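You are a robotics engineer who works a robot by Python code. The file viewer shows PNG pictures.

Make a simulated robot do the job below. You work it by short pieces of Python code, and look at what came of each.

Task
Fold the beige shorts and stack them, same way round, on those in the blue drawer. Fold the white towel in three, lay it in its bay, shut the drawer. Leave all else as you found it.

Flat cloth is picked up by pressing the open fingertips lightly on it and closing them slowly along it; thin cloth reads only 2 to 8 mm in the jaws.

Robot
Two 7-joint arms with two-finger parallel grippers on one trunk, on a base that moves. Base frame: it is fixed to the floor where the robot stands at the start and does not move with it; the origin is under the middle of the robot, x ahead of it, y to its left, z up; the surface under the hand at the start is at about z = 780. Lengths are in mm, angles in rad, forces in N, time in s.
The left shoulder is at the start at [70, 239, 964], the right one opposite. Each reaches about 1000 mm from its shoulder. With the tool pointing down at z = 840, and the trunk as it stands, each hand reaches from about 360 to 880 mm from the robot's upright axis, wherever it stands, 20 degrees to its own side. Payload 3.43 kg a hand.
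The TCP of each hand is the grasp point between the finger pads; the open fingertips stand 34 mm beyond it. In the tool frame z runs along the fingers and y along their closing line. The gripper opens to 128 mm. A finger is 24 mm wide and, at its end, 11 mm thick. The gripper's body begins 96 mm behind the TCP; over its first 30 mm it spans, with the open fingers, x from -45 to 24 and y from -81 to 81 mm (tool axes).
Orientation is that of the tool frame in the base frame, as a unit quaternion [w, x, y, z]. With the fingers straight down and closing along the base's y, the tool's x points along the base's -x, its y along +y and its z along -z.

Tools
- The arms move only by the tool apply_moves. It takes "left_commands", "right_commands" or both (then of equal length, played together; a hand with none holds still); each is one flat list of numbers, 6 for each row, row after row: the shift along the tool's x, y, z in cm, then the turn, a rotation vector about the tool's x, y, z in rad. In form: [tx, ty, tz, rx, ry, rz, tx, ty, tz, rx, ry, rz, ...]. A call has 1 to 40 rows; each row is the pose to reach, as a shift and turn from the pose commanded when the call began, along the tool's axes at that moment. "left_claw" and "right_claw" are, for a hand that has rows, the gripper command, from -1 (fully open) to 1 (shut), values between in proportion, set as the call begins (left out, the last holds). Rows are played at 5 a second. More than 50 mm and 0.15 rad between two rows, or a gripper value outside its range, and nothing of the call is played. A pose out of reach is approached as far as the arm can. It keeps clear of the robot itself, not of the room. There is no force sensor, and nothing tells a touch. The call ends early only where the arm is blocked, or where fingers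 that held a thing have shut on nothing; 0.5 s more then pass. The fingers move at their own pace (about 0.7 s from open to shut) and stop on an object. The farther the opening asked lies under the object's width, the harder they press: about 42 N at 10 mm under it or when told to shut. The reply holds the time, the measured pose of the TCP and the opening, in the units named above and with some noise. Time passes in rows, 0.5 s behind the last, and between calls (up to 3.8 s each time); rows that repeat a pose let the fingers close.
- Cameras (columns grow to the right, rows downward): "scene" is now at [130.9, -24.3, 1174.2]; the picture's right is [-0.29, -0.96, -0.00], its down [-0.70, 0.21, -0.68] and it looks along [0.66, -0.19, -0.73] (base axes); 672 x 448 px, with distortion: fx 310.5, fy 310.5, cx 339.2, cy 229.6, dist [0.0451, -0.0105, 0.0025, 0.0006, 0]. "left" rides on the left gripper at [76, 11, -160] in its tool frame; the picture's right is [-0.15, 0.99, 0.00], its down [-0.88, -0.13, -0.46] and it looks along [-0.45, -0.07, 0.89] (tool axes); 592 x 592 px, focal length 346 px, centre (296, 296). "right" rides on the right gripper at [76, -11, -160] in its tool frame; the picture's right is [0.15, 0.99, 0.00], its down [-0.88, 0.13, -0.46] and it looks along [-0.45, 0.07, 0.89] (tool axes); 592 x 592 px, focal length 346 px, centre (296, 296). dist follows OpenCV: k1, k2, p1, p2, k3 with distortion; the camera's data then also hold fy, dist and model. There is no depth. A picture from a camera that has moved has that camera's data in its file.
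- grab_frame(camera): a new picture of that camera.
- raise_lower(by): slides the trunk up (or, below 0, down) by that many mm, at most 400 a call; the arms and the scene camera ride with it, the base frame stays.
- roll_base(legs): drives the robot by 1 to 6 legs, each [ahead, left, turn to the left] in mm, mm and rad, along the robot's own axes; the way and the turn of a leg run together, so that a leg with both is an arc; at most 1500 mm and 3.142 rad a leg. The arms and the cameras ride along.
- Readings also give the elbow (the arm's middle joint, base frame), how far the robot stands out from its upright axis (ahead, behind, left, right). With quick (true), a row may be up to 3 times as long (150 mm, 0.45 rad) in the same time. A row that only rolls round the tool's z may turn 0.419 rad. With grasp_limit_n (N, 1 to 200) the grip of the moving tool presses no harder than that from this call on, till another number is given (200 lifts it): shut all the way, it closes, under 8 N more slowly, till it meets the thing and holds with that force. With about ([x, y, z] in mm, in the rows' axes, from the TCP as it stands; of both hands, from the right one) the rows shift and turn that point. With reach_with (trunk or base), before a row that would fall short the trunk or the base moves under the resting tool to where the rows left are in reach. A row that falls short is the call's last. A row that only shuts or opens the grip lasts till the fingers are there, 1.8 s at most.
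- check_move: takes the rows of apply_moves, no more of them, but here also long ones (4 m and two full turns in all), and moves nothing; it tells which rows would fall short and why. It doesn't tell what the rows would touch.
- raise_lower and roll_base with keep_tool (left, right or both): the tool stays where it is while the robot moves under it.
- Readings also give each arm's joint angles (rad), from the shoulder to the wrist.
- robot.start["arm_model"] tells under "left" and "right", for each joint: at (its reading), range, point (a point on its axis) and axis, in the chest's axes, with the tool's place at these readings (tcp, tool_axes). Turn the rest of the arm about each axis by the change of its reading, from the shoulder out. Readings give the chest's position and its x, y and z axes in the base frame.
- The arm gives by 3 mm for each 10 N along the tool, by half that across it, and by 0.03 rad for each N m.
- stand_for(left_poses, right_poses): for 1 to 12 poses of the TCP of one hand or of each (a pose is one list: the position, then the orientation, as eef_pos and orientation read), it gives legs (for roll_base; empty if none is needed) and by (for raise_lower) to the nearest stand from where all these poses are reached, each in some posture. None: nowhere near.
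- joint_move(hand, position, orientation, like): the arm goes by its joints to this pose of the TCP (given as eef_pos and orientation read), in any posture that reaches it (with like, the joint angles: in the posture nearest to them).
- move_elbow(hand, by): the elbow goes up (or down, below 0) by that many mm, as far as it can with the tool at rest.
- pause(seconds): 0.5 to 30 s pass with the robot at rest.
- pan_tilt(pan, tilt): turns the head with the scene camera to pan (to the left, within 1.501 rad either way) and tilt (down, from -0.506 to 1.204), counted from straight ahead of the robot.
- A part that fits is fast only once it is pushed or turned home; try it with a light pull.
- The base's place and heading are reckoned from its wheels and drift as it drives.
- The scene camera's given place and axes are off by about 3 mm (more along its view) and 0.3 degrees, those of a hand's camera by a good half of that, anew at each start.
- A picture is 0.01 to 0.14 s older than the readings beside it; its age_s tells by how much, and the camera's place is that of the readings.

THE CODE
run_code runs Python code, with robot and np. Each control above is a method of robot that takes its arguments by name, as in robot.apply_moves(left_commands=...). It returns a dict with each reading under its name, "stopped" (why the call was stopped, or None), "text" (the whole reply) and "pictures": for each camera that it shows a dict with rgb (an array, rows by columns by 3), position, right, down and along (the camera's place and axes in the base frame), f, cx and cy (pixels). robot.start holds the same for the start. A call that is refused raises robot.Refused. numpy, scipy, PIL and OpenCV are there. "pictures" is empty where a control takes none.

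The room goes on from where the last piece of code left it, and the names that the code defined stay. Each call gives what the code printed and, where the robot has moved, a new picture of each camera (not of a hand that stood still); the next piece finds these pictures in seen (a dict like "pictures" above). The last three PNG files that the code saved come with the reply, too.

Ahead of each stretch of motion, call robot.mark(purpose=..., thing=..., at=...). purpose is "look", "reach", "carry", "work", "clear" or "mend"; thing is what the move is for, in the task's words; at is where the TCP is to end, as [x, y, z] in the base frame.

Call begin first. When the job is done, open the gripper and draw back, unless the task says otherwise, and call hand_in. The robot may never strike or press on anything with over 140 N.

Request:
begin()

```text
The code runs in /workdir/runs/start0.
time_s: 0.0
left_eef_pos: [520.3, 42.4, 879.2]
left_orientation: [0.0, 0.0, 1.0, 0.001]
left_opening: 128.0
left_joint angles: [1.803, 0.393, -1.442, 1.873, 1.84, -1.71, 1.513]
left_elbow: [466.0, 373.0, 1062.0]
right_eef_pos: [390.3, -347.1, 862.2]
right_orientation: [-0.001, 0.0, 1.0, 0.0]
right_opening: 128.0
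right_joint angles: [1.915, 1.243, -1.497, 2.363, -1.206, 1.766, -1.981]
right_elbow: [228.0, -634.0, 1023.0]
trunk travel left (down, up): [-444.0, 496.0]
robot x, y, heading: [-0.7, 3.4, -0.002]
stands out: [570.0, 300.0, 440.0, 710.0]
chest position: [3.4, -1.2, 963.6]
chest axes: [[1.0, 0.0, -0.0036], [0.0, 1.0, 0.0013], [0.0036, -0.0013, 1.0]]
head pan, tilt: [-0.29, 0.813]
at 0 s; pictures: scene, right, left
```

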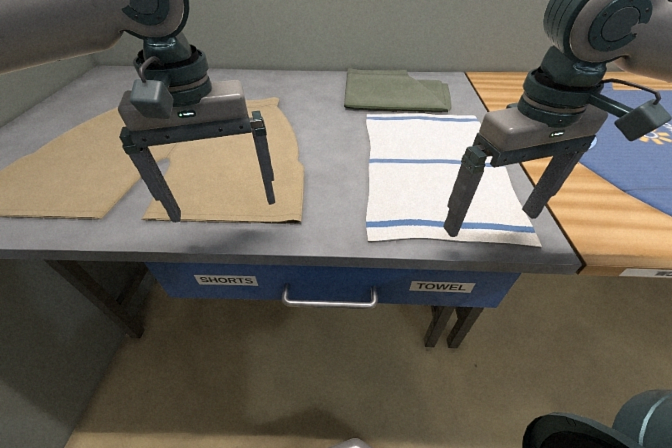

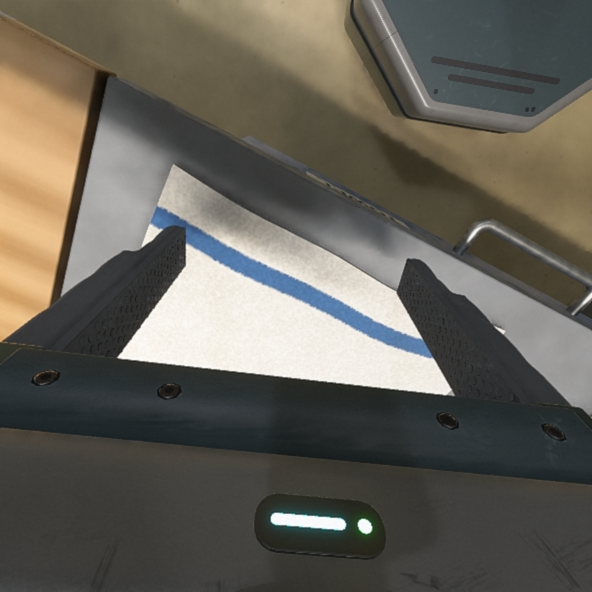

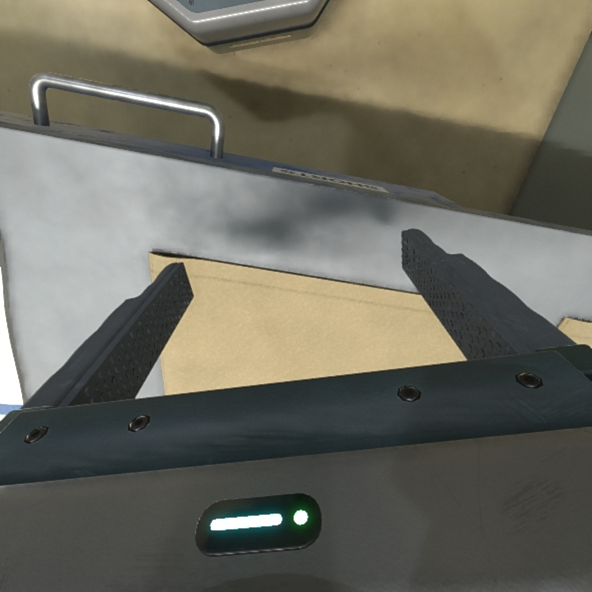

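```python
import numpy as np, cv2
from PIL import Image
from scipy.spatial.transform import Rotation as R
np.set_printoptions(precision=3, suppress=True, linewidth=150)
S=robot.start
print(S.keys())
for k,v in S.items():
    if k not in('pictures','text'): print(k, v)
for c,p in S['pictures'].items():
    print(c,{k:v for k,v in p.items() if k!='rgb'})
```

```text
dict_keys(['stopped', 'text', 'time_s', 'left_eef_pos', 'left_orientation', 'left_opening', 'left_joint angles', 'left_elbow', 'right_eef_pos', 'right_orientation', 'right_opening', 'right_joint angles', 'right_elbow', 'trunk travel left (down, up)', 'robot x, y, heading', 'stands out', 'chest position', 'chest axes', 'head pan, tilt', 'pictures', 'arm_model'])
stopped None
time_s 0.0
left_eef_pos [520.3, 42.4, 879.2]
left_orientation [0.0, 0.0, 1.0, 0.001]
left_opening 128.0
left_joint angles [1.803, 0.393, -1.442, 1.873, 1.84, -1.71, 1.513]
left_elbow [466.0, 373.0, 1062.0]
right_eef_pos [390.3, -347.1, 862.2]
right_orientation [-0.001, 0.0, 1.0, 0.0]
right_opening 128.0
right_joint angles [1.915, 1.243, -1.497, 2.363, -1.206, 1.766, -1.981]
right_elbow [228.0, -634.0, 1023.0]
trunk travel left (down, up) [-444.0, 496.0]
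robot x, y, heading [-0.7, 3.4, -0.002]
stands out [570.0, 300.0, 440.0, 710.0]
chest position [3.4, -1.2, 963.6]
chest axes [[1.0, 0.0, -0.0036], [0.0, 1.0, 0.0013], [0.0036, -0.0013, 1.0]]
head pan, tilt [-0.29, 0.813]
arm_model {'left': {'at': [1.8024, 0.39235, -1.44182, 1.87361, 1.83975, -1.71025, 1.51407], 'range': [[-1.15192, 2.96706], [-0.40143, 2.56563], [-2.56563, 2.56563], [0.03491, 2.51327], [-2.86234, 2.86234], [-2.00713, 2.00713], [-3.00197, 3.00197]], 'point': [[66.6, 164.5, 0.4], [66.6, 240.7, 0.3], [182.1, 289.9, 27.9], [462.6, 374.7, 99.3], [499.8, 271.2, 123.3], [512.5, 45.0, 155.5], [512.9, 44.9, 100.5]], 'axis': [[0.0, -1.0, 0.0013], [-0.2331, 0.0012, 0.9725], [-0.8986, -0.3827, -0.2148], [0.279, -0.1201, -0.9528], [-0.0555, 0.9885, -0.1409], [-0.9984, -0.0569, -0.0062], [-0.0063, 0.0015, 1.0]], 'slides': [False, False, False, False, False, False, False], 'tcp': [514.0, 44.6, -80.5], 'tool_axes': [[-1.0, -0.0002, -0.0063], [-0.0002, 1.0, -0.0015], [0.0063, -0.0015, -1.0]]}, 'right': {'at': [1.91515, 1.24233, -1.49714, 2.36283, -1.20532, 1.76662, -1.98147], 'range': [[-1.15192, 2.96706], [-0.40143, 2.56563], [-2.56563, 2.56563], [0.03491, 2.51327], [-2.86234, 2.86234], [-2.00713, 2.00713], [-3.00197, 3.00197]], 'point': [[66.6, -162.1, 0.8], [66.6, -238.2, 0.9], [105.5, -359.8, 15.2], [224.6, -633.1, 61.3], [293.6, -550.4, 93.9], [382.9, -344.4, 138.6], [383.2, -344.5, 83.6]], 'axis': [[0.0, -1.0, 0.0013], [0.3409, -0.0012, -0.9401], [0.3032, -0.9464, 0.1112], [-0.4054, -0.0225, 0.9139], [0.39, 0.8999, 0.1952], [-0.9171, 0.3987, -0.0058], [0.0056, -0.0018, -1.0]], 'slides': [False, False, False, False, False, False, False], 'tcp': [384.2, -344.9, -97.4], 'tool_axes': [[-1.0, -0.0005, -0.0056], [-0.0005, 1.0, -0.0018], [0.0056, -0.0018, -1.0]]}}
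scene {'position': array([ 130.9,  -24.3, 1174.2]), 'right': array([-0.285, -0.959, -0.   ]), 'down': array([-0.699,  0.208, -0.684]), 'along': array([ 0.656, -0.195, -0.729]), 'f': 310.5, 'cx': 339.2, 'cy': 229.6, 'fy': 310.5, 'dist': array([ 0.045, -0.011,  0.003,  0.001,  0.   ]), 'model': 'radial', 'age_s': 0.038}
right {'position': array([ 314.6, -358.9, 1021.7]), 'right': array([-0.147,  0.989,  0.   ]), 'down': array([0.882, 0.131, 0.453]), 'along': array([ 0.448,  0.067, -0.892]), 'f': 345.8, 'cx': 296.0, 'cy': 296.0, 'age_s': 0.022}
left {'position': array([ 444.6,   53.3, 1038.8]), 'right': array([ 0.146,  0.989, -0.001]), 'down': array([ 0.882, -0.13 ,  0.454]), 'along': array([ 0.449, -0.067, -0.891]), 'f': 345.8, 'cx': 296.0, 'cy': 296.0, 'age_s': 0.043}
at 0 s; pictures: none, as the robot has not moved
```

```python
def ray(p,u,v):
    pts=np.array([[[u,v]]],float)
    K=np.array([[p['f'],0,p['cx']],[0,p.get('fy',p['f']),p['cy']],[0,0,1]])
    d=np.array(p.get('dist',np.zeros(5)),float)
    x,y=cv2.undistortPoints(pts,K,d)[0,0]
    r=x*np.array(p['right'])+y*np.array(p['down'])+np.array(p['along'])
    return r/np.linalg.norm(r)
def onz(p,u,v,z=780):
    r=ray(p,u,v); o=np.array(p['position']); return o+r*(z-o[2])/r[2]
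def proj(p,P):
    P=np.atleast_2d(np.array(P,float))-np.array(p['position'])
    c=np.stack([P@np.array(p['right']),P@np.array(p['down']),P@np.array(p['along'])],1)
    x=c[:,0]/c[:,2]; y=c[:,1]/c[:,2]
    k1,k2,p1,p2,k3=np.array(p.get('dist',np.zeros(5)),float)
    r2=x*x+y*y; rad=1+k1*r2+k2*r2**2+k3*r2**3
    xd=x*rad+2*p1*x*y+p2*(r2+2*x*x); yd=y*rad+p1*(r2+2*y*y)+2*p2*x*y
    uv=np.stack([p['f']*xd+p['cx'],p.get('fy',p['f'])*yd+p['cy']],1)
    uv[(c[:,2]<=1)|(r2>4)]=-1e4
    return uv
def tri(obs):
    A=np.zeros((3,3));b=np.zeros(3)
    for p,u,v in obs:
        r=ray(p,u,v);M=np.eye(3)-np.outer(r,r);A+=M;b+=M@np.array(p['position'])
    X=np.linalg.solve(A,b)
    return X,[np.round(proj(p,X)[0]-[u,v],1) for p,u,v in obs]
def up(p,name,box=None,s=2):
    im=Image.fromarray(np.array(p['rgb']).astype(np.uint8))
    if box: im=im.crop(box)
    im=im.resize((im.width*s,im.height*s),Image.LANCZOS); im.save(name)
sc0=S['pictures']['scene'];l0=S['pictures']['left'];r0=S['pictures']['right']
up(sc0,'a.png',(0,40,340,340),4)
up(sc0,'b.png',(332,40,672,340),4)
for n,uv in dict(edgeL=(0,250),edgeM=(300,256),edgeR=(580,264),backL=(97,66),backR=(465,71)).items(): print(n,onz(sc0,*uv))
print(tri([(sc0,302,221),(l0,150,253)]))
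print(tri([(sc0,541,246),(r0,175,164)]))
print(tri([(sc0,367,241),(r0,503,328)]))
```

```text
edgeL [598.541 399.641 780.   ]
edgeM [447.597 -52.531 780.   ]
edgeR [ 310.446 -465.487  780.   ]
backL [1420.601  421.854  780.   ]
backR [1048.632 -724.113  780.   ]
(array([518.555, -71.351, 786.226]), [array([ 0.1, -0.1]), array([ 0.2, -0.2])])
(array([ 352.623, -431.192,  784.625]), [array([1.3, 0.7]), array([1.7, 3.1])])
(array([ 442.877, -166.69 ,  780.676]), [array([0.7, 1.5]), array([0.5, 3.4])])
at 0 s; pictures: a.png, b.png
```

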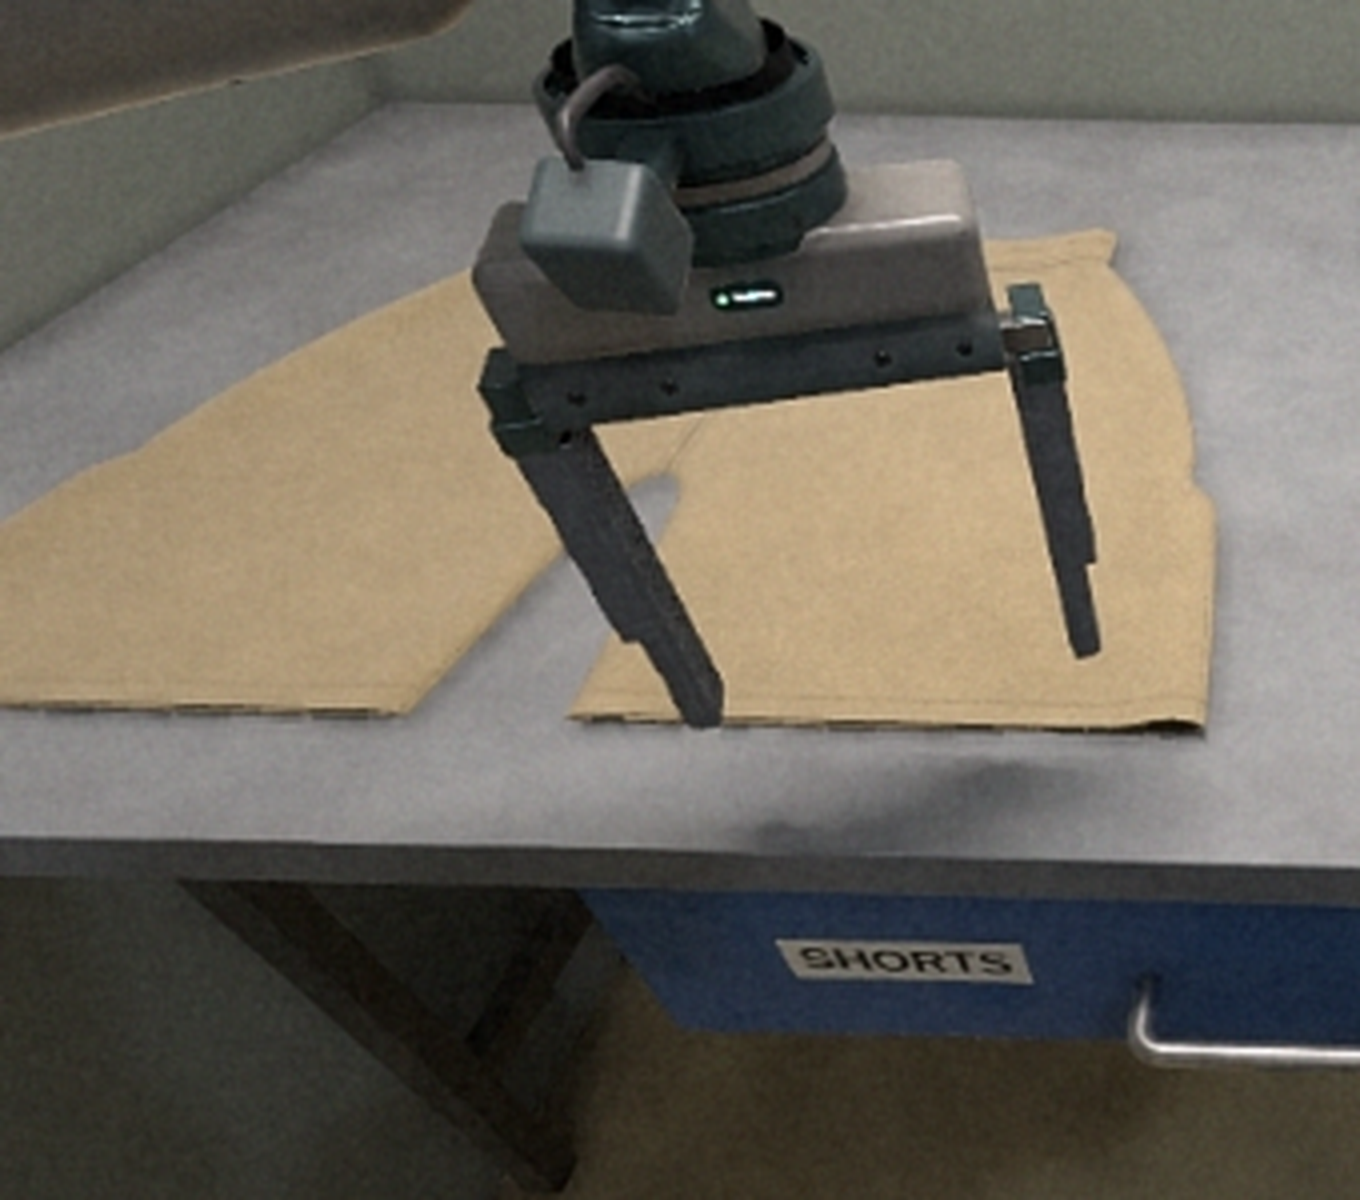

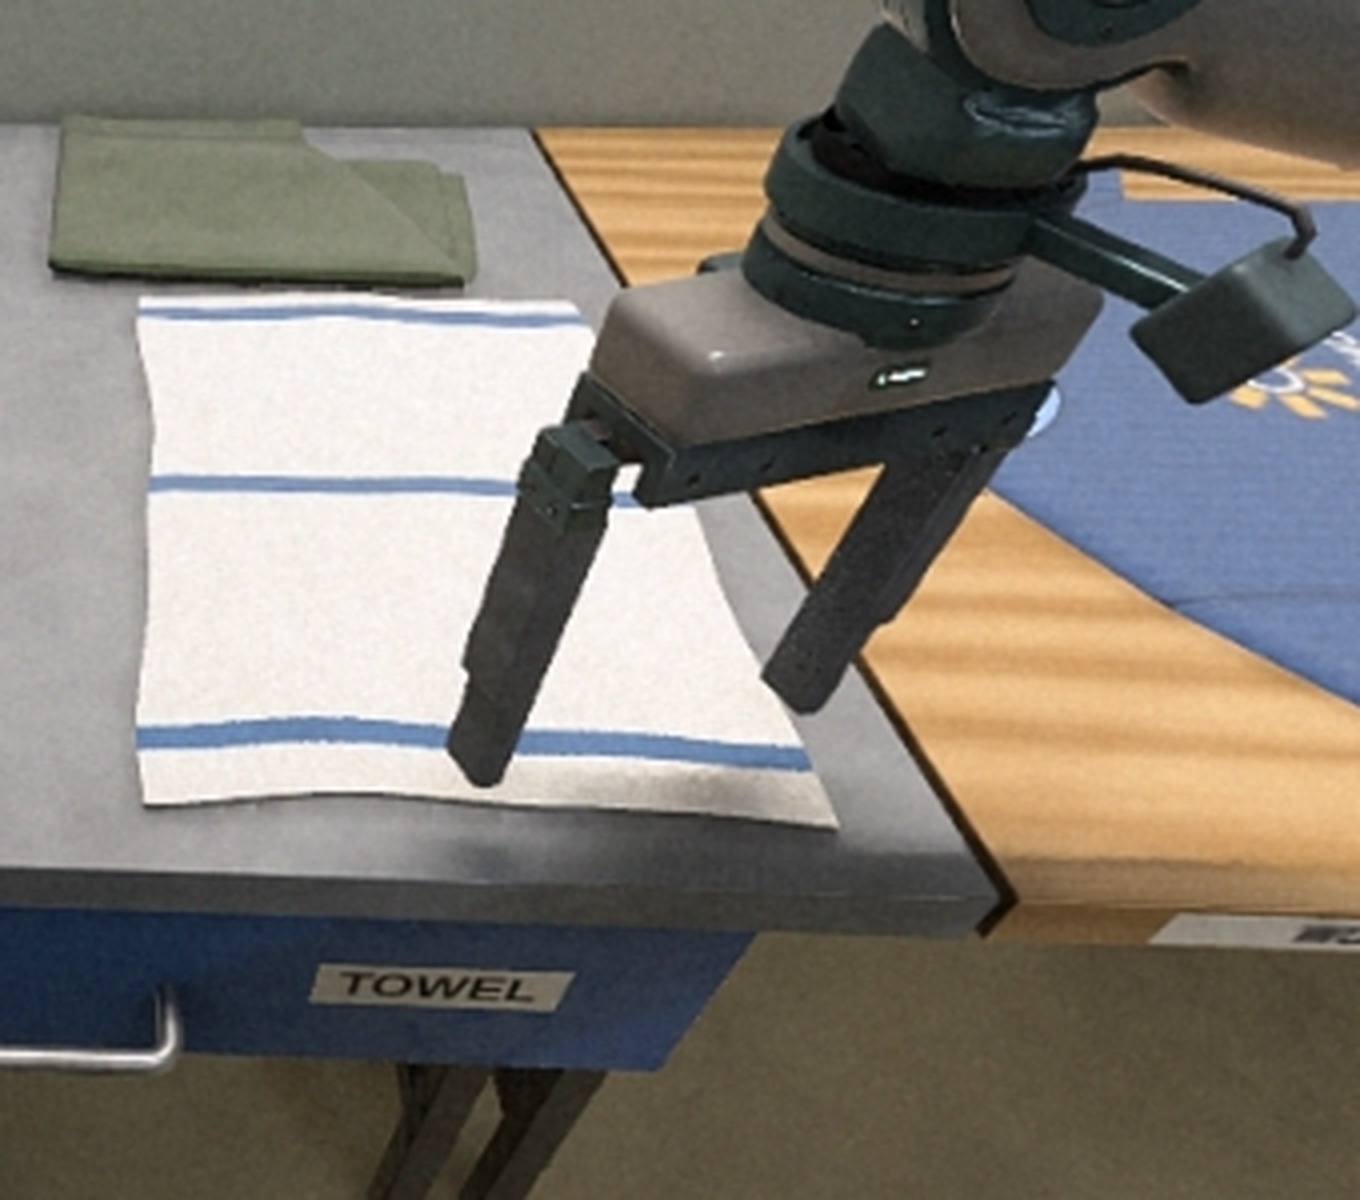

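```python
TH=-0.3215
U=np.array([np.cos(TH),np.sin(TH),0]);V=np.array([-np.sin(TH),np.cos(TH),0]);Z=np.array([0,0,1.])
TB=np.stack([U,V,Z],1)  # table->base
def T(P): return np.array(P,float)@TB
def B(P): return np.array(P,float)@TB.T
def top(p,name,u0=350,u1=1250,v0=-600,v1=900,z=782,s=1.0,grid=100,ret=False):
    us=np.arange(u1,u0,-1/s);vs=np.arange(v1,v0,-1/s)
    VV,UU=np.meshgrid(vs,us)
    P=B(np.stack([UU.ravel(),VV.ravel(),np.full(UU.size,z)],1))
    uv=proj(p,P).astype(np.float32).reshape(UU.shape+(2,))
    im=cv2.remap(np.array(p['rgb']).astype(np.uint8),uv[...,0],uv[...,1],cv2.INTER_CUBIC)
    raw=im.copy()
    if grid:
        ov=im.copy()
        for u in range(int(np.ceil(u0/grid))*grid,int(u1),grid):
            y=int(round((u1-u)*s));cv2.line(ov,(0,y),(im.shape[1],y),(255,0,0),1)
        for v in range(int(np.ceil(v0/grid))*grid,int(v1),grid):
            x=int(round((v1-v)*s));cv2.line(ov,(x,0),(x,im.shape[0]),(255,0,0),1)
        im=cv2.addWeighted(ov,0.35,im,0.65,0)
        for u in range(int(np.ceil(u0/grid))*grid,int(u1),grid):
            y=int(round((u1-u)*s));cv2.putText(im,str(u),(2,y-2),0,0.45,(255,255,0),1)
        for v in range(int(np.ceil(v0/grid))*grid,int(v1),grid):
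            x=int(round((v1-v)*s));cv2.putText(im,str(v),(x+2,12),0,0.45,(255,255,0),1)
    if name: Image.fromarray(im).save(name)
    if ret: return raw
top(sc0,'a.png')
for n,o in dict(hl=[(sc0,287,302),(l0,216,115)],hr=[(sc0,374,305),(l0,38,78)],hr2=[(sc0,374,305),(r0,484,224)],hlb=[(sc0,287,287),(l0,217,156)]).items():
    X,e=tri(o);print(n,X,T(X),e)
up(l0,'b.png',(0,0,400,260),3)
print(T(S['left_eef_pos']),T(S['right_eef_pos']))
```

```text
hl [429.845 -17.414 684.548] [413.324 119.305 684.548] [array([ 0.4, -0.3]), array([ 0.7, -0.5])]
hr [ 379.741 -162.339  686.266] [411.581 -34.027 686.266] [array([ 0.3, -0.4]), array([ 0.9, -0.6])]
hr2 [ 378.282 -161.791  686.031] [410.024 -33.968 686.031] [array([0.3, 0.5]), array([0.1, 1. ])]
hlb [463.263 -24.193 681.626] [447.171 123.433 681.626] [array([ 1.1, -0.8]), array([ 2.1, -1.3])]
[480.243 204.637 879.2  ] [ 479.982 -205.985  862.2  ]
at 0 s; pictures: a.png, b.png
```

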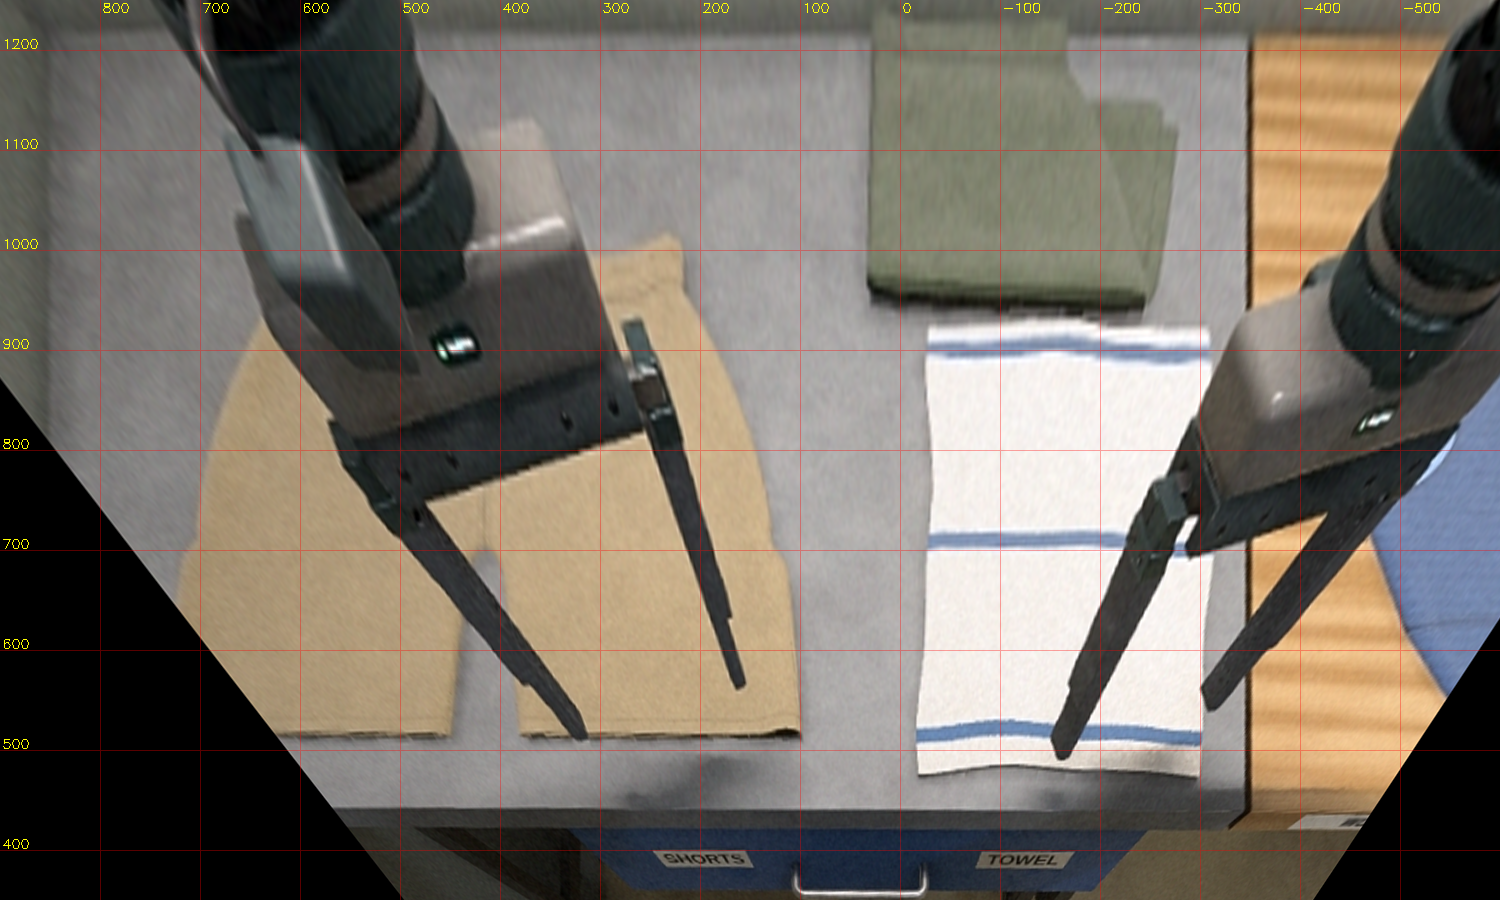

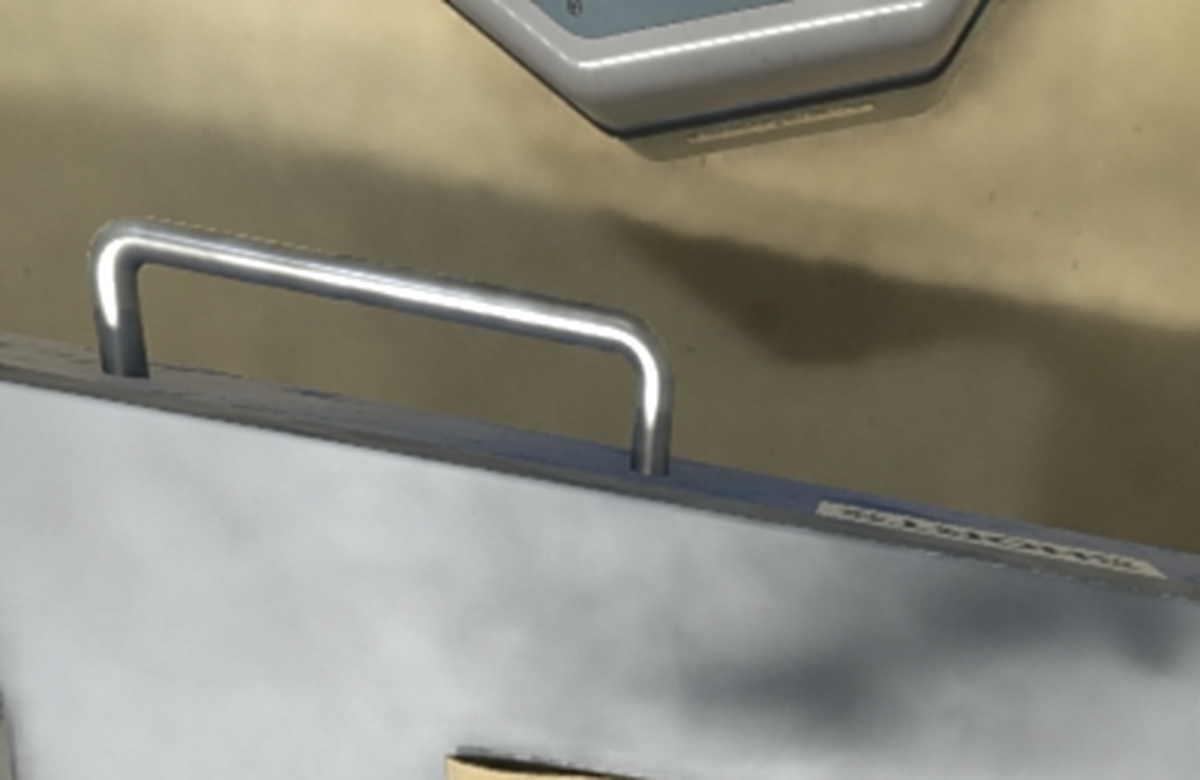

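```python
def onu(p,u,v,U0):
    r=T(ray(p,u,v));o=T(p['position']);return o+r*(U0-o[0])/r[0]
up(sc0,'a.png',(130,240,550,350),4)
for n,uv in dict(bl=(171,297),br=(497,307),tl=(146,262),tr=(520,273),labS=(226,281),labT=(441,287),hb1=(287,287),hb2=(373,289)).items(): print(n,onu(sc0,*uv,455))
for uv in [(135,340),(100,395),(65,448)]: print('floor',T(onz(sc0,*uv,0)))
for uv in [(0,128),(97,66)]: print('wall',T(onz(sc0,*uv,780)))
print('label corners',tri([(sc0,194.5,275),(l0,388,190)]),tri([(sc0,255.5,276),(l0,274,167)]))
print(T(tri([(sc0,194.5,275),(l0,388,190)])[0]),T(tri([(sc0,255.5,276),(l0,274,167)])[0]))
AM=S['arm_model']
def fk(h,q,full=False):
    m=AM[h];Rm=np.eye(3);t=np.zeros(3);pts=[];axs=[]
    for i in range(7):
        p=np.array(m['point'][i]);a=np.array(m['axis'][i]);a=a/np.linalg.norm(a)
        pts.append(Rm@p+t);axs.append(Rm@a)
        Ri=R.from_rotvec(a*(q[i]-m['at'][i])).as_matrix()
        t=Rm@(p-Ri@p)+t;Rm=Rm@Ri
    P=Rm@np.array(m['tcp'])+t;Ro=Rm@np.array(m['tool_axes']).T
    return (P,Ro,np.array(pts),np.array(axs)) if full else (P,Ro)
for h in('left','right'):
    P,Ro,pts,axs=fk(h,S[h+'_joint angles'],True);print(h,P,np.linalg.norm(np.diff(pts,axis=0),axis=1),np.linalg.norm(pts[3]-pts[1]),np.linalg.norm(pts[5]-pts[3]))
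```

```text
bl [455.    366.85  621.027]
br [ 455.    -281.38   618.553]
tl [455.    364.816 736.58 ]
tr [ 455.    -278.479  733.014]
labS [455.    240.691 682.235]
labT [ 455.    -158.645  681.833]
hb1 [455.    128.433 666.484]
hb2 [455.    -35.045 667.72 ]
floor [630.587 817.413   0.   ]
floor [441.181 840.576   0.   ]
floor [295.569 862.448   0.   ]
wall [812.165 854.449 780.   ]
wall [1214.512  849.135  780.   ]
label corners (array([513.126, 129.016, 713.419]), [array([ 0.7, -0.2]), array([ 1.2, -0.4])]) (array([478.666,  27.878, 714.258]), [array([-0.3,  0.2]), array([-0.6,  0.3])])
[446.067 284.548 713.419] [445.331 177.704 714.258]
left [514.298  44.839 -80.212] [ 76.2   128.54  301.611 112.57  228.833  55.002] 429.61959928035714 338.15756585274653
right [ 384.291 -344.983  -97.452] [ 76.1   128.469 301.667 112.53  228.929  55.001] 429.60233974526454 338.20388787462434
at 0 s; pictures: a.png
```

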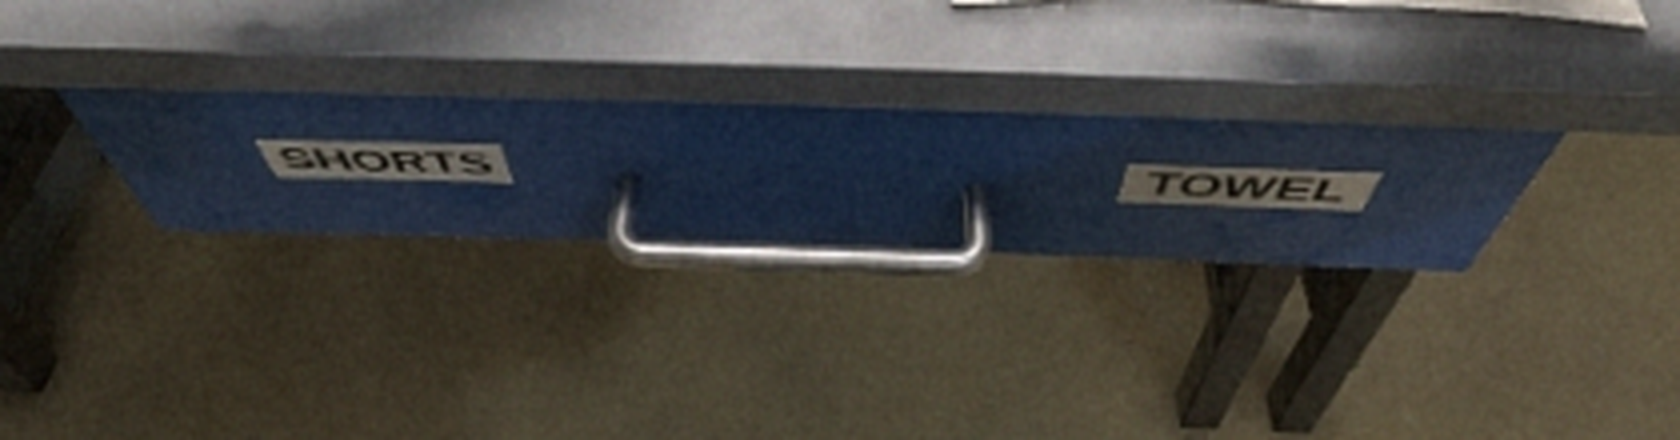

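```python
from scipy.spatial.transform import Slerp
from scipy.interpolate import CubicSpline, PchipInterpolator
def q2R(q): return R.from_quat([q[1],q[2],q[3],q[0]]).as_matrix()
def R2q(M):
    x,y,z,w=R.from_matrix(M).as_quat();return [float(w),float(x),float(y),float(z)]
def Rz(a): return R.from_rotvec([0,0,a]).as_matrix()
R0=np.array([[-1,0,0],[0,1,0],[0,0,-1.]])
def ori(yaw=0,pitch=0,roll=0):
    # table-frame orientation (deg): yaw about z; pitch about closing axis (+ : fingers point ahead, away from the camera side); roll about tool x
    return Rz(np.radians(yaw))@R0@R.from_rotvec([0,-np.radians(pitch),0]).as_matrix()@R.from_rotvec([np.radians(roll),0,0]).as_matrix()
print(ori(0,30)[:,2],ori(90,0,30)[:,2],ori(90,0,30)[:,0])
def rod(a,t):
    K=np.array([[0,-a[2],a[1]],[a[2],0,-a[0]],[-a[1],a[0],0]]);return np.eye(3)+np.sin(t)*K+(1-np.cos(t))*K@K
MM={h:dict(p=np.array(AM[h]['point']),a=np.array(AM[h]['axis'])/np.linalg.norm(AM[h]['axis'],axis=1)[:,None],at=np.array(AM[h]['at']),tcp=np.array(AM[h]['tcp']),ax=R.from_matrix(np.array(AM[h]['tool_axes']).T).as_matrix(),lim=np.array(AM[h]['range'])) for h in AM}
def fk(h,q):
    m=MM[h];Rm=np.eye(3);t=np.zeros(3);pts=np.zeros((7,3));axs=np.zeros((7,3))
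    for i in range(7):
        p=m['p'][i];a=m['a'][i];pts[i]=Rm@p+t;axs[i]=Rm@a
        Ri=rod(a,q[i]-m['at'][i]);t=Rm@(p-Ri@p)+t;Rm=Rm@Ri
    return Rm@m['tcp']+t,Rm@m['ax'],pts,axs
def swivel(h,pts):
    s,e,w=pts[1],pts[3],pts[5];n=(w-s)/np.linalg.norm(w-s)
    upv=Z-n*n[2];upv/=np.linalg.norm(upv);out=np.cross(upv,n)*(1 if h=='left' else -1)
    d=e-s;return np.degrees(np.arctan2(d@upv,d@out))
def ik(h,P,Ro,q0,sw=None,it=60):
    q=np.array(q0,float);lim=MM[h]['lim']
    for k in range(it):
        p,r,pts,axs=fk(h,q)
        e=np.r_[(P-p)/300,R.from_matrix(Ro@r.T).as_rotvec()]
        J=np.vstack([np.cross(axs,p-pts).T/300,axs.T])
        Ji=J.T@np.linalg.inv(J@J.T+1e-3*np.eye(6));dq=Ji@e;es=0
        if sw is not None:
            n=np.linalg.svd(J)[2][-1];s0=swivel(h,pts);ds=(swivel(h,fk(h,q+1e-3*n)[2])-s0)/1e-3
            es=(sw-s0+180)%360-180
            if abs(ds)>1: dq=dq+n*np.clip(es/ds,-.2,.2)
        mx=np.abs(dq).max()
        if mx>0.3: dq*=0.3/mx
        q=np.clip(q+dq,lim[:,0],lim[:,1])
        if np.linalg.norm(e)<1e-3 and abs(es)<1: break
    p,r,pts,axs=fk(h,q)
    return q,np.linalg.norm(P-p)+300*np.linalg.norm(R.from_matrix(Ro@r.T).as_rotvec()),pts
def ikT(h,st,P,Ro,q0,sw=None):
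    # st=(u,v,heading deg,chest z) in table frame
    Rc=Rz(np.radians(st[2]));c=np.array([st[0]+4,st[1],st[3]])
    q,e,pts=ik(h,Rc.T@(np.array(P,float)-c),Rc.T@Ro,q0,sw)
    lim=MM[h]['lim'];return q,e,pts@Rc.T+c,np.minimum(q-lim[:,0],lim[:,1]-q).min()
qL0=S['left_joint angles'];qR0=S['right_joint angles']
print(swivel('left',fk('left',qL0)[2]),swivel('right',fk('right',qR0)[2]))
for st in [(200,100,45,1050),(200,180,35,1050),(200,250,25,1050),(200,330,10,1050),(200,180,35,1200)]:
    print('stand',st)
    for h,nm,P,Ro in [('left','start',(535,705,812),ori(90,0)),('left','end',(535,125,820),ori(90,20)),('right','start',(960,600,808),ori(55,30)),('right','end',(960,230,815),ori(55,40))]:
        o=[]
        for sw in (-30,0,30,60,80):
            q,e,pts,mg=ikT(h,st,P,Ro,qL0 if h=='left' else qR0,sw)
            o.append(f"{sw}:e{e:.0f} m{mg:.2f} el{pts[3].round().astype(int)}")
        print(' ',h,nm,' | '.join(o))
```

```text
[ 0.5    0.    -0.866] [ 0.5   -0.    -0.866] [-0. -1.  0.]
0.12418506104403004 -8.657754556465276
stand (200, 100, 45, 1050)
  left start -30:e0 m0.04 el[218 706 930] | 0:e0 m0.44 el[ 198  731 1049] | 30:e0 m0.39 el[ 219  707 1168] | 60:e168 m0.00 el[ 287  617 1278] | 80:e370 m0.00 el[ 311  549 1329]
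  left end -30:e122 m0.00 el[475 432 922] | 0:e91 m0.00 el[ 490  447 1044] | 30:e111 m0.00 el[ 466  424 1208] | 60:e194 m0.00 el[ 394  353 1342] | 80:e248 m0.00 el[ 316  277 1407]
  right start -30:e0 m0.23 el[782 189 955] | 0:e0 m0.36 el[ 799  179 1029] | 30:e0 m0.37 el[ 787  195 1103] | 60:e205 m0.00 el[ 727  247 1187] | 80:e310 m0.00 el[ 711  253 1207]
  right end -30:e0 m0.21 el[ 770 -190  868] | 0:e0 m0.48 el[ 797 -223 1015] | 30:e269 m0.00 el[ 789 -195 1184] | 60:e269 m0.00 el[ 789 -195 1184] | 80:e269 m0.00 el[ 789 -195 1184]
stand (200, 180, 35, 1050)
  left start -30:e9 m0.00 el[243 802 908] | 0:e0 m0.44 el[ 222  833 1049] | 30:e0 m0.30 el[ 244  802 1191] | 60:e272 m0.00 el[ 312  671 1338] | 80:e467 m0.00 el[ 332  582 1385]
  left end -30:e147 m0.00 el[526 458 915] | 0:e141 m0.00 el[ 546  472 1047] | 30:e134 m0.00 el[ 516  452 1215] | 60:e226 m0.00 el[ 434  396 1344] | 80:e277 m0.00 el[ 344  334 1408]
  right start -30:e0 m0.20 el[776 193 947] | 0:e0 m0.34 el[ 794  180 1029] | 30:e0 m0.36 el[ 782  199 1111] | 60:e112 m0.00 el[ 731  255 1185] | 80:e266 m0.00 el[ 708  272 1209]
  right end -30:e0 m0.09 el[ 731 -175  871] | 0:e0 m0.32 el[ 754 -210 1015] | 30:e114 m0.00 el[ 761 -162 1179] | 60:e465 m0.00 el[ 717 -179 1251] | 80:e465 m0.00 el[ 717 -179 1251]
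stand (200, 250, 25, 1050)
  left start -30:e25 m0.00 el[287 878 897] | 0:e0 m0.36 el[ 268  913 1049] | 30:e0 m0.20 el[ 289  877 1205] | 60:e337 m0.00 el[ 341  717 1373] | 80:e546 m0.00 el[ 356  615 1415]
  left end -30:e173 m0.00 el[569 468 913] | 0:e175 m0.00 el[ 592  479 1050] | 30:e160 m0.00 el[ 558  464 1216] | 60:e240 m0.00 el[ 471  424 1341] | 80:e301 m0.00 el[ 379  382 1404]
  right start -30:e0 m0.14 el[758 201 945] | 0:e0 m0.28 el[ 776  186 1029] | 30:e0 m0.28 el[ 765  207 1113] | 60:e21 m0.00 el[ 726  259 1176] | 80:e213 m0.00 el[ 702  284 1199]
  right end -30:e12 m0.00 el[ 693 -155  877] | 0:e0 m0.14 el[ 711 -190 1016] | 30:e0 m0.09 el[ 723 -151 1156] | 60:e448 m0.00 el[ 679 -105 1292] | 80:e448 m0.00 el[ 679 -105 1292]
stand (200, 330, 10, 1050)
  left start -30:e36 m0.00 el[367 951 888] | 0:e0 m0.06 el[ 352  990 1048] | 30:e13 m0.00 el[ 371  948 1217] | 60:e239 m0.00 el[ 381  878 1318] | 80:e239 m0.00 el[ 381  878 1318]
  left end -30:e189 m0.00 el[615 447 920] | 0:e193 m0.00 el[ 638  450 1052] | 30:e172 m0.00 el[ 607  446 1203] | 60:e225 m0.00 el[ 528  434 1321] | 80:e308 m0.00 el[ 447  422 1385]
  right start -30:e2 m0.00 el[713 223 954] | 0:e0 m0.10 el[ 728  208 1029] | 30:e0 m0.06 el[ 720  227 1104] | 60:e57 m0.00 el[ 694  271 1157] | 80:e158 m0.00 el[ 679  293 1169]
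  right end -30:e71 m0.00 el[ 641 -119  894] | 0:e42 m0.00 el[ 653 -150 1018] | 30:e61 m0.00 el[ 665 -119 1139] | 60:e115 m0.00 el[ 669  -92 1179] | 80:e115 m0.00 el[ 669  -92 1179]
stand (200, 180, 35, 1200)
  left start -30:e0 m0.16 el[211 769 974] | 0:e0 m0.58 el[ 223  822 1105] | 30:e0 m0.32 el[ 276  814 1236] | 60:e437 m0.00 el[ 393  658 1428] | 80:e558 m0.00 el[ 400  624 1451]
  left end -30:e86 m0.00 el[481 427 967] | 0:e142 m0.00 el[ 529  462 1077] | 30:e175 m0.00 el[ 545  476 1232] | 60:e312 m0.00 el[ 485  436 1427] | 80:e459 m0.00 el[ 381  362 1538]
  right start -30:e0 m0.14 el[ 747  198 1028] | 0:e0 m0.30 el[ 773  198 1094] | 30:e0 m0.36 el[ 773  223 1160] | 60:e234 m0.00 el[ 730  290 1239] | 80:e275 m0.00 el[ 726  293 1244]
  right end -30:e12 m0.00 el[ 684 -170  948] | 0:e0 m0.31 el[ 741 -196 1072] | 30:e0 m0.27 el[ 788 -151 1199] | 60:e188 m0.00 el[ 803  -91 1275] | 80:e188 m0.00 el[ 803  -91 1275]
at 0 s; pictures: none, as the robot has not moved
```

```python
robot.mark(purpose="look",thing="floor behind and wall beside the robot",at=S['right_eef_pos'])
r=robot.pan_tilt(pan=1.5,tilt=0.85)
print(r['text'])
```

```text
time_s: 2.2
left_eef_pos: [520.6, 42.7, 879.4]
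left_orientation: [-0.001, 0.0, 1.0, 0.001]
left_opening: 128.0
left_joint angles: [1.803, 0.393, -1.442, 1.871, 1.841, -1.712, 1.513]
left_elbow: [466.0, 373.0, 1062.0]
right_eef_pos: [390.6, -346.7, 862.1]
right_orientation: [-0.001, 0.0, 1.0, 0.001]
right_opening: 128.0
right_joint angles: [1.915, 1.241, -1.497, 2.361, -1.204, 1.766, -1.981]
right_elbow: [229.0, -634.0, 1023.0]
trunk travel left (down, up): [-444.0, 496.0]
robot x, y, heading: [-0.7, 3.4, -0.002]
stands out: [570.0, 300.0, 440.0, 710.0]
chest position: [3.4, -1.2, 963.6]
chest axes: [[1.0, 0.0, -0.0035], [0.0, 1.0, 0.0012], [0.0035, -0.0012, 1.0]]
head pan, tilt: [1.499, 0.85]
at 2 s; pictures: scene
```

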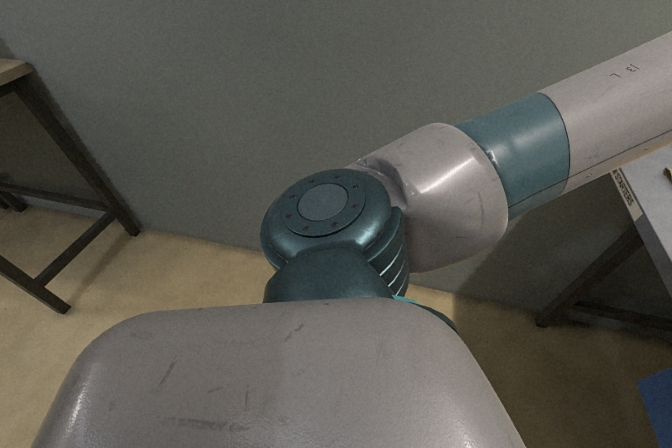

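```python
p=seen['scene'];sc1=p
print(p['position'])
for uv in [(135,234),(64,311),(20,209),(543,325),(260,250),(470,293)]: print(uv,T(onz(p,*uv,0)))
for uv in [(28,62),(0,75),(612,172),(672,290)]: print(uv,T(onz(p,*uv,780)))
for uv in [(45,440),(100,335),(430,310),(520,440)]: print('chest',uv,onz(p,*uv,1020))
up(p,'a.png',(500,120,672,400),4)
```

```text
[  59.7   76.6 1171.8]
(135, 234) [-1193.372   819.62      0.   ]
(64, 311) [-1191.011   402.493     0.   ]
(20, 209) [-1874.771   827.845     0.   ]
(543, 325) [661.486 808.158   0.   ]
(260, 250) [-560.382  874.172    0.   ]
(470, 293) [395.469 881.536   0.   ]
(28, 62) [-1143.833   856.37    780.   ]
(0, 75) [-1137.788   761.249   780.   ]
(612, 172) [420.808 700.893 780.   ]
(672, 290) [419.856 432.011 780.   ]
chest (45, 440) [ -56.517  107.599 1020.   ]
chest (100, 335) [ -54.056  150.008 1020.   ]
chest (430, 310) [ 112.32  150.33 1020.  ]
chest (520, 440) [ 132.738   93.21  1020.   ]
at 2 s; pictures: a.png
```

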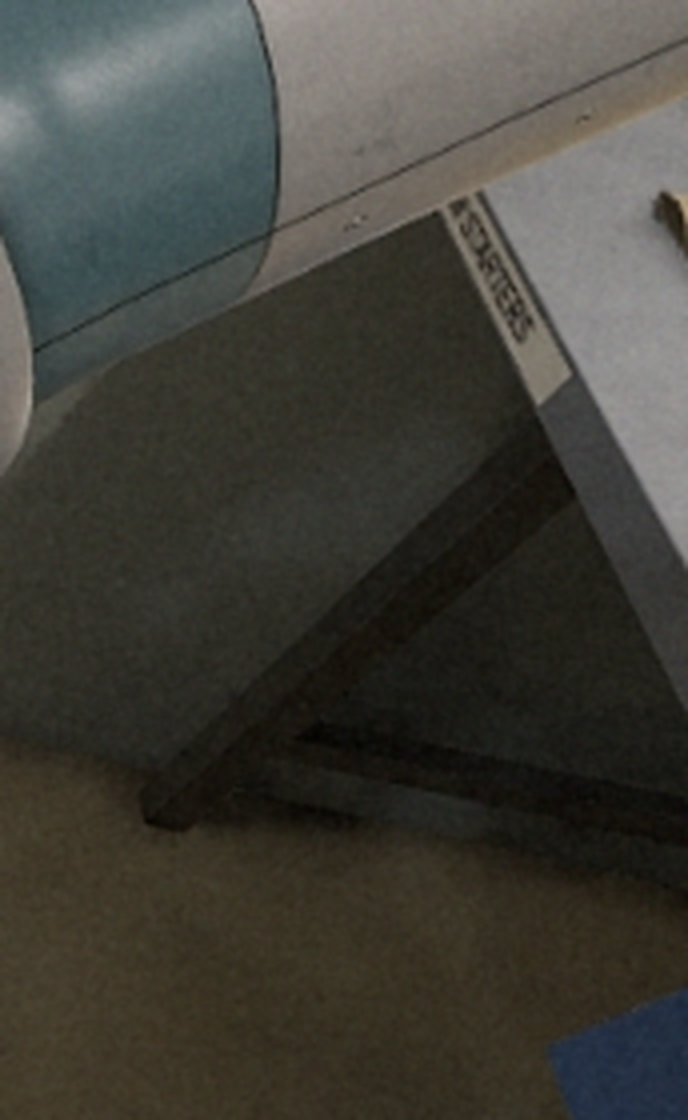

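```python
last=r;CMD={}
def meas(h,r=None):
    r=r or last;return T(r[h+'_eef_pos']),TB.T@q2R(r[h+'_orientation'])
def sync(hs=('left','right')):
    for h in hs: CMD[h]=meas(h)
sync()
def stand(r=None):
    r=r or last;x,y,hd=r['robot x, y, heading'];t=T([x,y,0]);return (t[0],t[1],np.degrees(hd-TH),r['chest position'][2])
def rep(r):
    global last;last=r
    print('t',r['time_s'],'stopped',r['stopped'],'stand',np.round(stand(r),1),'out',r['stands out'])
    for h in('left','right'):
        P,Ro=meas(h,r);c=CMD[h]
        print(' ',h,P.round(1),'dev',(P-c[0]).round(1),'ang %.3f'%np.linalg.norm(R.from_matrix(Ro@c[1].T).as_rotvec()),'open',r[h+'_opening'],'elb',T(r[h+'_elbow']).round(),'q',np.round(r[h+'_joint angles'],2))
    ex=[l for l in r['text'].split('\n') if not any(l.startswith(k) for k in('time_s','left_','right_','trunk tr','robot x','stands out','chest','head pan'))]
    if ex: print(ex)
def path(h,keys,start=None):
    # keys: [(rows,P,R or None),...] -> list of poses, smooth, at rest at both ends
    P0,Ra=start or CMD[h];ts=[0];Ps=[P0];Rs=[Ra]
    for n,P,Ro in keys:
        ts.append(ts[-1]+n);Ps.append(np.array(P,float) if P is not None else Ps[-1]);Rs.append(Ro if Ro is not None else Rs[-1])
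    t=np.arange(1,ts[-1]+1);tp=[-1]+ts+[ts[-1]+1]
    Pp=PchipInterpolator(tp,[Ps[0]]+Ps+[Ps[-1]])(t)
    Rm=Rs[len(Rs)//2] if len(Rs)>2 else Ra
    rv=[R.from_matrix(Rm.T@x).as_rotvec() for x in Rs]
    Rr=PchipInterpolator(tp,[rv[0]]+rv+[rv[-1]])(t)
    return [(Pp[i],Rm@R.from_rotvec(Rr[i]).as_matrix()) for i in range(len(t))]
def rows(h,ps):
    P0,Ra=CMD[h];o=[];pp,pr=P0,Ra;md=ma=0
    for P,Ro in ps:
        md=max(md,np.linalg.norm(P-pp));ma=max(ma,np.linalg.norm(R.from_matrix(pr.T@Ro).as_rotvec()));pp,pr=P,Ro
        o+=list(Ra.T@(P-P0)/10)+list(R.from_matrix(Ra.T@Ro).as_rotvec())
    return [float(round(x,5)) for x in o],md,ma
def claw(mm): return float(np.clip(1-2*mm/128,-1,1))
def prep(L,Rr):
    kw={};ps={}
    for h,k in(('left',L),('right',Rr)):
        if k is not None: ps[h]=k if len(k[0])==2 else path(h,k)
    n=max(len(x) for x in ps.values())
    for h in ps:
        ps[h]=ps[h]+[ps[h][-1]]*(n-len(ps[h]));kw[h+'_commands'],md,ma=rows(h,ps[h])
        if md>49.5 or ma>0.149: print('STEP TOO BIG',h,md,ma)
    return kw,ps
def chk(L=None,Rr=None):
    kw,ps=prep(L,Rr);print(robot.check_move(**kw)['text'])
def go(L=None,Rr=None,lo=None,ro=None,**extra):
    kw,ps=prep(L,Rr)
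    if lo is not None: kw['left_claw']=claw(lo)
    if ro is not None: kw['right_claw']=claw(ro)
    r=robot.apply_moves(**kw,**extra)
    for h in ps: CMD[h]=ps[h][-1]
    rep(r);return r
def mark(pu,th,P): robot.mark(purpose=pu,thing=th,at=[float(round(x,1)) for x in B(P)])
def leg(st,to):
    dth=np.radians(to[2]-st[2]);d=Rz(-np.radians(st[2])-dth/2)@np.array([to[0]-st[0],to[1]-st[1],0])
    k=1 if abs(dth)<1e-6 else (dth/2)/np.sin(dth/2)
    return [float(round(d[0]*k,1)),float(round(d[1]*k,1)),float(round(dth,4))]
def scan(h,st,poses,sws=(-30,-10,10,30),q0=None):
    for P,Ro in poses:
        o=[]
        for sw in sws:
            best=None
            for j7 in(-2,0,2):
                q=np.array(q0 if q0 is not None else (qL0 if h=='left' else qR0),float);q[6]=j7
                x=ikT(h,st,P,Ro,q,sw)
                if best is None or x[1]-x[3]<best[1]-best[3]: best=x
                if best[1]<1 and best[3]>0.05: break
            q,e,pts,mg=best;o.append(f"{sw}:e{e:.0f} m{mg:.2f} j7 {q[6]:.1f} el{pts[3].round().astype(int)}")
        print(' ',h,np.round(P),' | '.join(o))
for st in [(-250,100,18,1080),(-250,170,18,1080),(-300,150,18,1080)]:
    print(st)
    Ro=ori(-90,0,-35);bar=np.array([411,25,685.]);P=bar-18*Ro[:,2]
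    scan('right',st,[(P,Ro),(P-[130,0,0],Ro),(P-[260,0,0],Ro)])
print(Ro)
```

```text
(-250, 100, 18, 1080)
  right [401.  25. 700.] -30:e0 m0.08 j7 -0.3 el[ 172 -290  814] | -10:e0 m0.21 j7 -0.0 el[ 225 -311  904] | 10:e0 m0.29 j7 0.3 el[ 268 -295 1001] | 30:e0 m0.27 j7 0.5 el[ 297 -247 1092]
  right [271.  25. 700.] -30:e28 m0.00 j7 -0.1 el[ 145 -298  792] | -10:e0 m0.07 j7 0.2 el[ 216 -303  880] | 10:e0 m0.07 j7 0.5 el[ 273 -273  976] | 30:e0 m0.07 j7 0.8 el[ 308 -209 1066]
  right [141.  25. 700.] -30:e138 m0.00 j7 0.2 el[ 153 -261  778] | -10:e72 m0.00 j7 0.6 el[ 230 -230  848] | 10:e86 m0.00 j7 1.0 el[ 287 -167  926] | 30:e111 m0.00 j7 1.3 el[ 312  -79 1002]
(-250, 170, 18, 1080)
  right [401.  25. 700.] -30:e0 m0.10 j7 -0.5 el[ 127 -272  810] | -10:e0 m0.20 j7 -0.2 el[ 177 -301  902] | 10:e0 m0.25 j7 0.1 el[ 225 -294  999] | 30:e0 m0.23 j7 0.4 el[ 263 -250 1090]
  right [271.  25. 700.] -30:e31 m0.00 j7 -0.3 el[  74 -290  787] | -10:e0 m0.01 j7 0.0 el[ 146 -312  874] | 10:e0 m0.01 j7 0.4 el[ 214 -296  967] | 30:e0 m0.01 j7 0.7 el[ 267 -241 1055]
  right [141.  25. 700.] -30:e236 m0.00 j7 -0.1 el[  35 -297  772] | -10:e199 m0.00 j7 0.3 el[ 131 -292  832] | 10:e177 m0.00 j7 0.6 el[ 218 -248  900] | 30:e176 m0.00 j7 1.0 el[ 282 -171  964]
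(-300, 150, 18, 1080)
  right [401.  25. 700.] -30:e0 m0.13 j7 -0.5 el[ 110 -267  821] | -10:e0 m0.25 j7 -0.2 el[ 155 -294  910] | 10:e0 m0.32 j7 0.1 el[ 195 -287 1005] | 30:e0 m0.27 j7 0.4 el[ 227 -245 1094]
  right [271.  25. 700.] -30:e0 m0.01 j7 -0.3 el[  61 -290  796] | -10:e0 m0.11 j7 0.0 el[ 125 -313  887] | 10:e0 m0.14 j7 0.3 el[ 183 -297  984] | 30:e0 m0.14 j7 0.6 el[ 227 -245 1076]
  right [141.  25. 700.] -30:e142 m0.00 j7 -0.1 el[  29 -294  777] | -10:e111 m0.00 j7 0.2 el[ 113 -295  850] | 10:e101 m0.00 j7 0.6 el[ 187 -261  931] | 30:e104 m0.00 j7 0.9 el[ 242 -192 1009]
[[-0.     0.819  0.574]
 [ 1.     0.     0.   ]
 [ 0.     0.574 -0.819]]
at 2 s; pictures: none, as the robot has not moved
```

```python
for st in [(-250,60,18,1080),(-320,60,18,1080),(-320,150,0,1080)]:
  for a,pt in [(18,0),(18,-20),(18,20)]:
    Ro=ori(-90,0,-a)@R.from_rotvec([0,np.radians(pt),0]).as_matrix();bar=np.array([411,25,685.]);P=bar-18*Ro[:,2]
    print(st,a,pt,Ro[:,2])
    scan('right',st,[(P,Ro),(P-[260,0,0],Ro)],sws=(-10,15))
```

```text
(-250, 60, 18, 1080) 18 0 [ 0.309  0.    -0.951]
  right [405.  25. 702.] -10:e0 m0.46 j7 -0.1 el[ 262 -306  935] | 15:e0 m0.59 j7 0.1 el[ 296 -287 1053]
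  right [145.  25. 702.] -10:e33 m0.00 j7 0.6 el[ 260 -254  890] | 15:e36 m0.00 j7 0.9 el[ 312 -198 1014]
(-250, 60, 18, 1080) 18 -20 [ 0.29  -0.342 -0.894]
  right [406.  31. 701.] -10:e0 m0.13 j7 -0.1 el[ 287 -222  932] | 15:e0 m0.44 j7 0.1 el[ 315 -200 1042]
  right [146.  31. 701.] -10:e47 m0.00 j7 0.8 el[ 285 -155  909] | 15:e0 m0.15 j7 1.0 el[ 315 -101 1026]
(-250, 60, 18, 1080) 18 20 [ 0.29   0.342 -0.894]
  right [406.  19. 701.] -10:e0 m0.55 j7 -0.3 el[ 217 -378  924] | 15:e0 m0.55 j7 -0.0 el[ 259 -364 1042]
  right [146.  19. 701.] -10:e103 m0.00 j7 0.3 el[ 174 -386  864] | 15:e108 m0.00 j7 0.7 el[ 258 -345  979]
(-320, 60, 18, 1080) 18 0 [ 0.309  0.    -0.951]
  right [405.  25. 702.] -10:e0 m0.55 j7 -0.3 el[ 203 -287  943] | 15:e0 m0.65 j7 -0.1 el[ 230 -272 1051]
  right [145.  25. 702.] -10:e0 m0.09 j7 0.4 el[ 184 -293  906] | 15:e0 m0.09 j7 0.7 el[ 235 -252 1034]
(-320, 60, 18, 1080) 18 -20 [ 0.29  -0.342 -0.894]
  right [406.  31. 701.] -10:e0 m0.23 j7 -0.2 el[ 223 -205  941] | 15:e0 m0.51 j7 -0.1 el[ 246 -188 1039]
  right [146.  31. 701.] -10:e30 m0.00 j7 0.5 el[ 213 -198  914] | 15:e0 m0.27 j7 0.7 el[ 248 -153 1034]
(-320, 60, 18, 1080) 18 20 [ 0.29   0.342 -0.894]
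  right [406.  19. 701.] -10:e0 m0.78 j7 -0.5 el[ 167 -353  933] | 15:e0 m0.67 j7 -0.3 el[ 201 -343 1042]
  right [146.  19. 701.] -10:e0 m0.02 j7 0.1 el[ 111 -398  889] | 15:e0 m0.02 j7 0.5 el[ 182 -368 1011]
(-320, 150, 0, 1080) 18 0 [ 0.309  0.    -0.951]
  right [405.  25. 702.] -10:e0 m0.64 j7 -0.5 el[ 129 -244  951] | 15:e0 m0.66 j7 -0.4 el[ 153 -235 1047]
  right [145.  25. 702.] -10:e0 m0.19 j7 0.1 el[  76 -313  914] | 15:e0 m0.19 j7 0.4 el[ 129 -288 1042]
(-320, 150, 0, 1080) 18 -20 [ 0.29  -0.342 -0.894]
  right [406.  31. 701.] -10:e0 m0.34 j7 -0.4 el[ 151 -168  947] | 15:e0 m0.59 j7 -0.3 el[ 172 -157 1034]
  right [146.  31. 701.] -10:e5 m0.00 j7 0.2 el[ 122 -223  913] | 15:e0 m0.33 j7 0.5 el[ 166 -190 1037]
(-320, 150, 0, 1080) 18 20 [ 0.29   0.342 -0.894]
  right [406.  19. 701.] -10:e0 m0.96 j7 -0.8 el[  98 -299  942] | 15:e0 m0.67 j7 -0.7 el[ 125 -294 1038]
  right [146.  19. 701.] -10:e0 m0.17 j7 -0.2 el[  -2 -391  902] | 15:e0 m0.17 j7 0.2 el[  62 -379 1028]
at 2 s; pictures: none, as the robot has not moved
```

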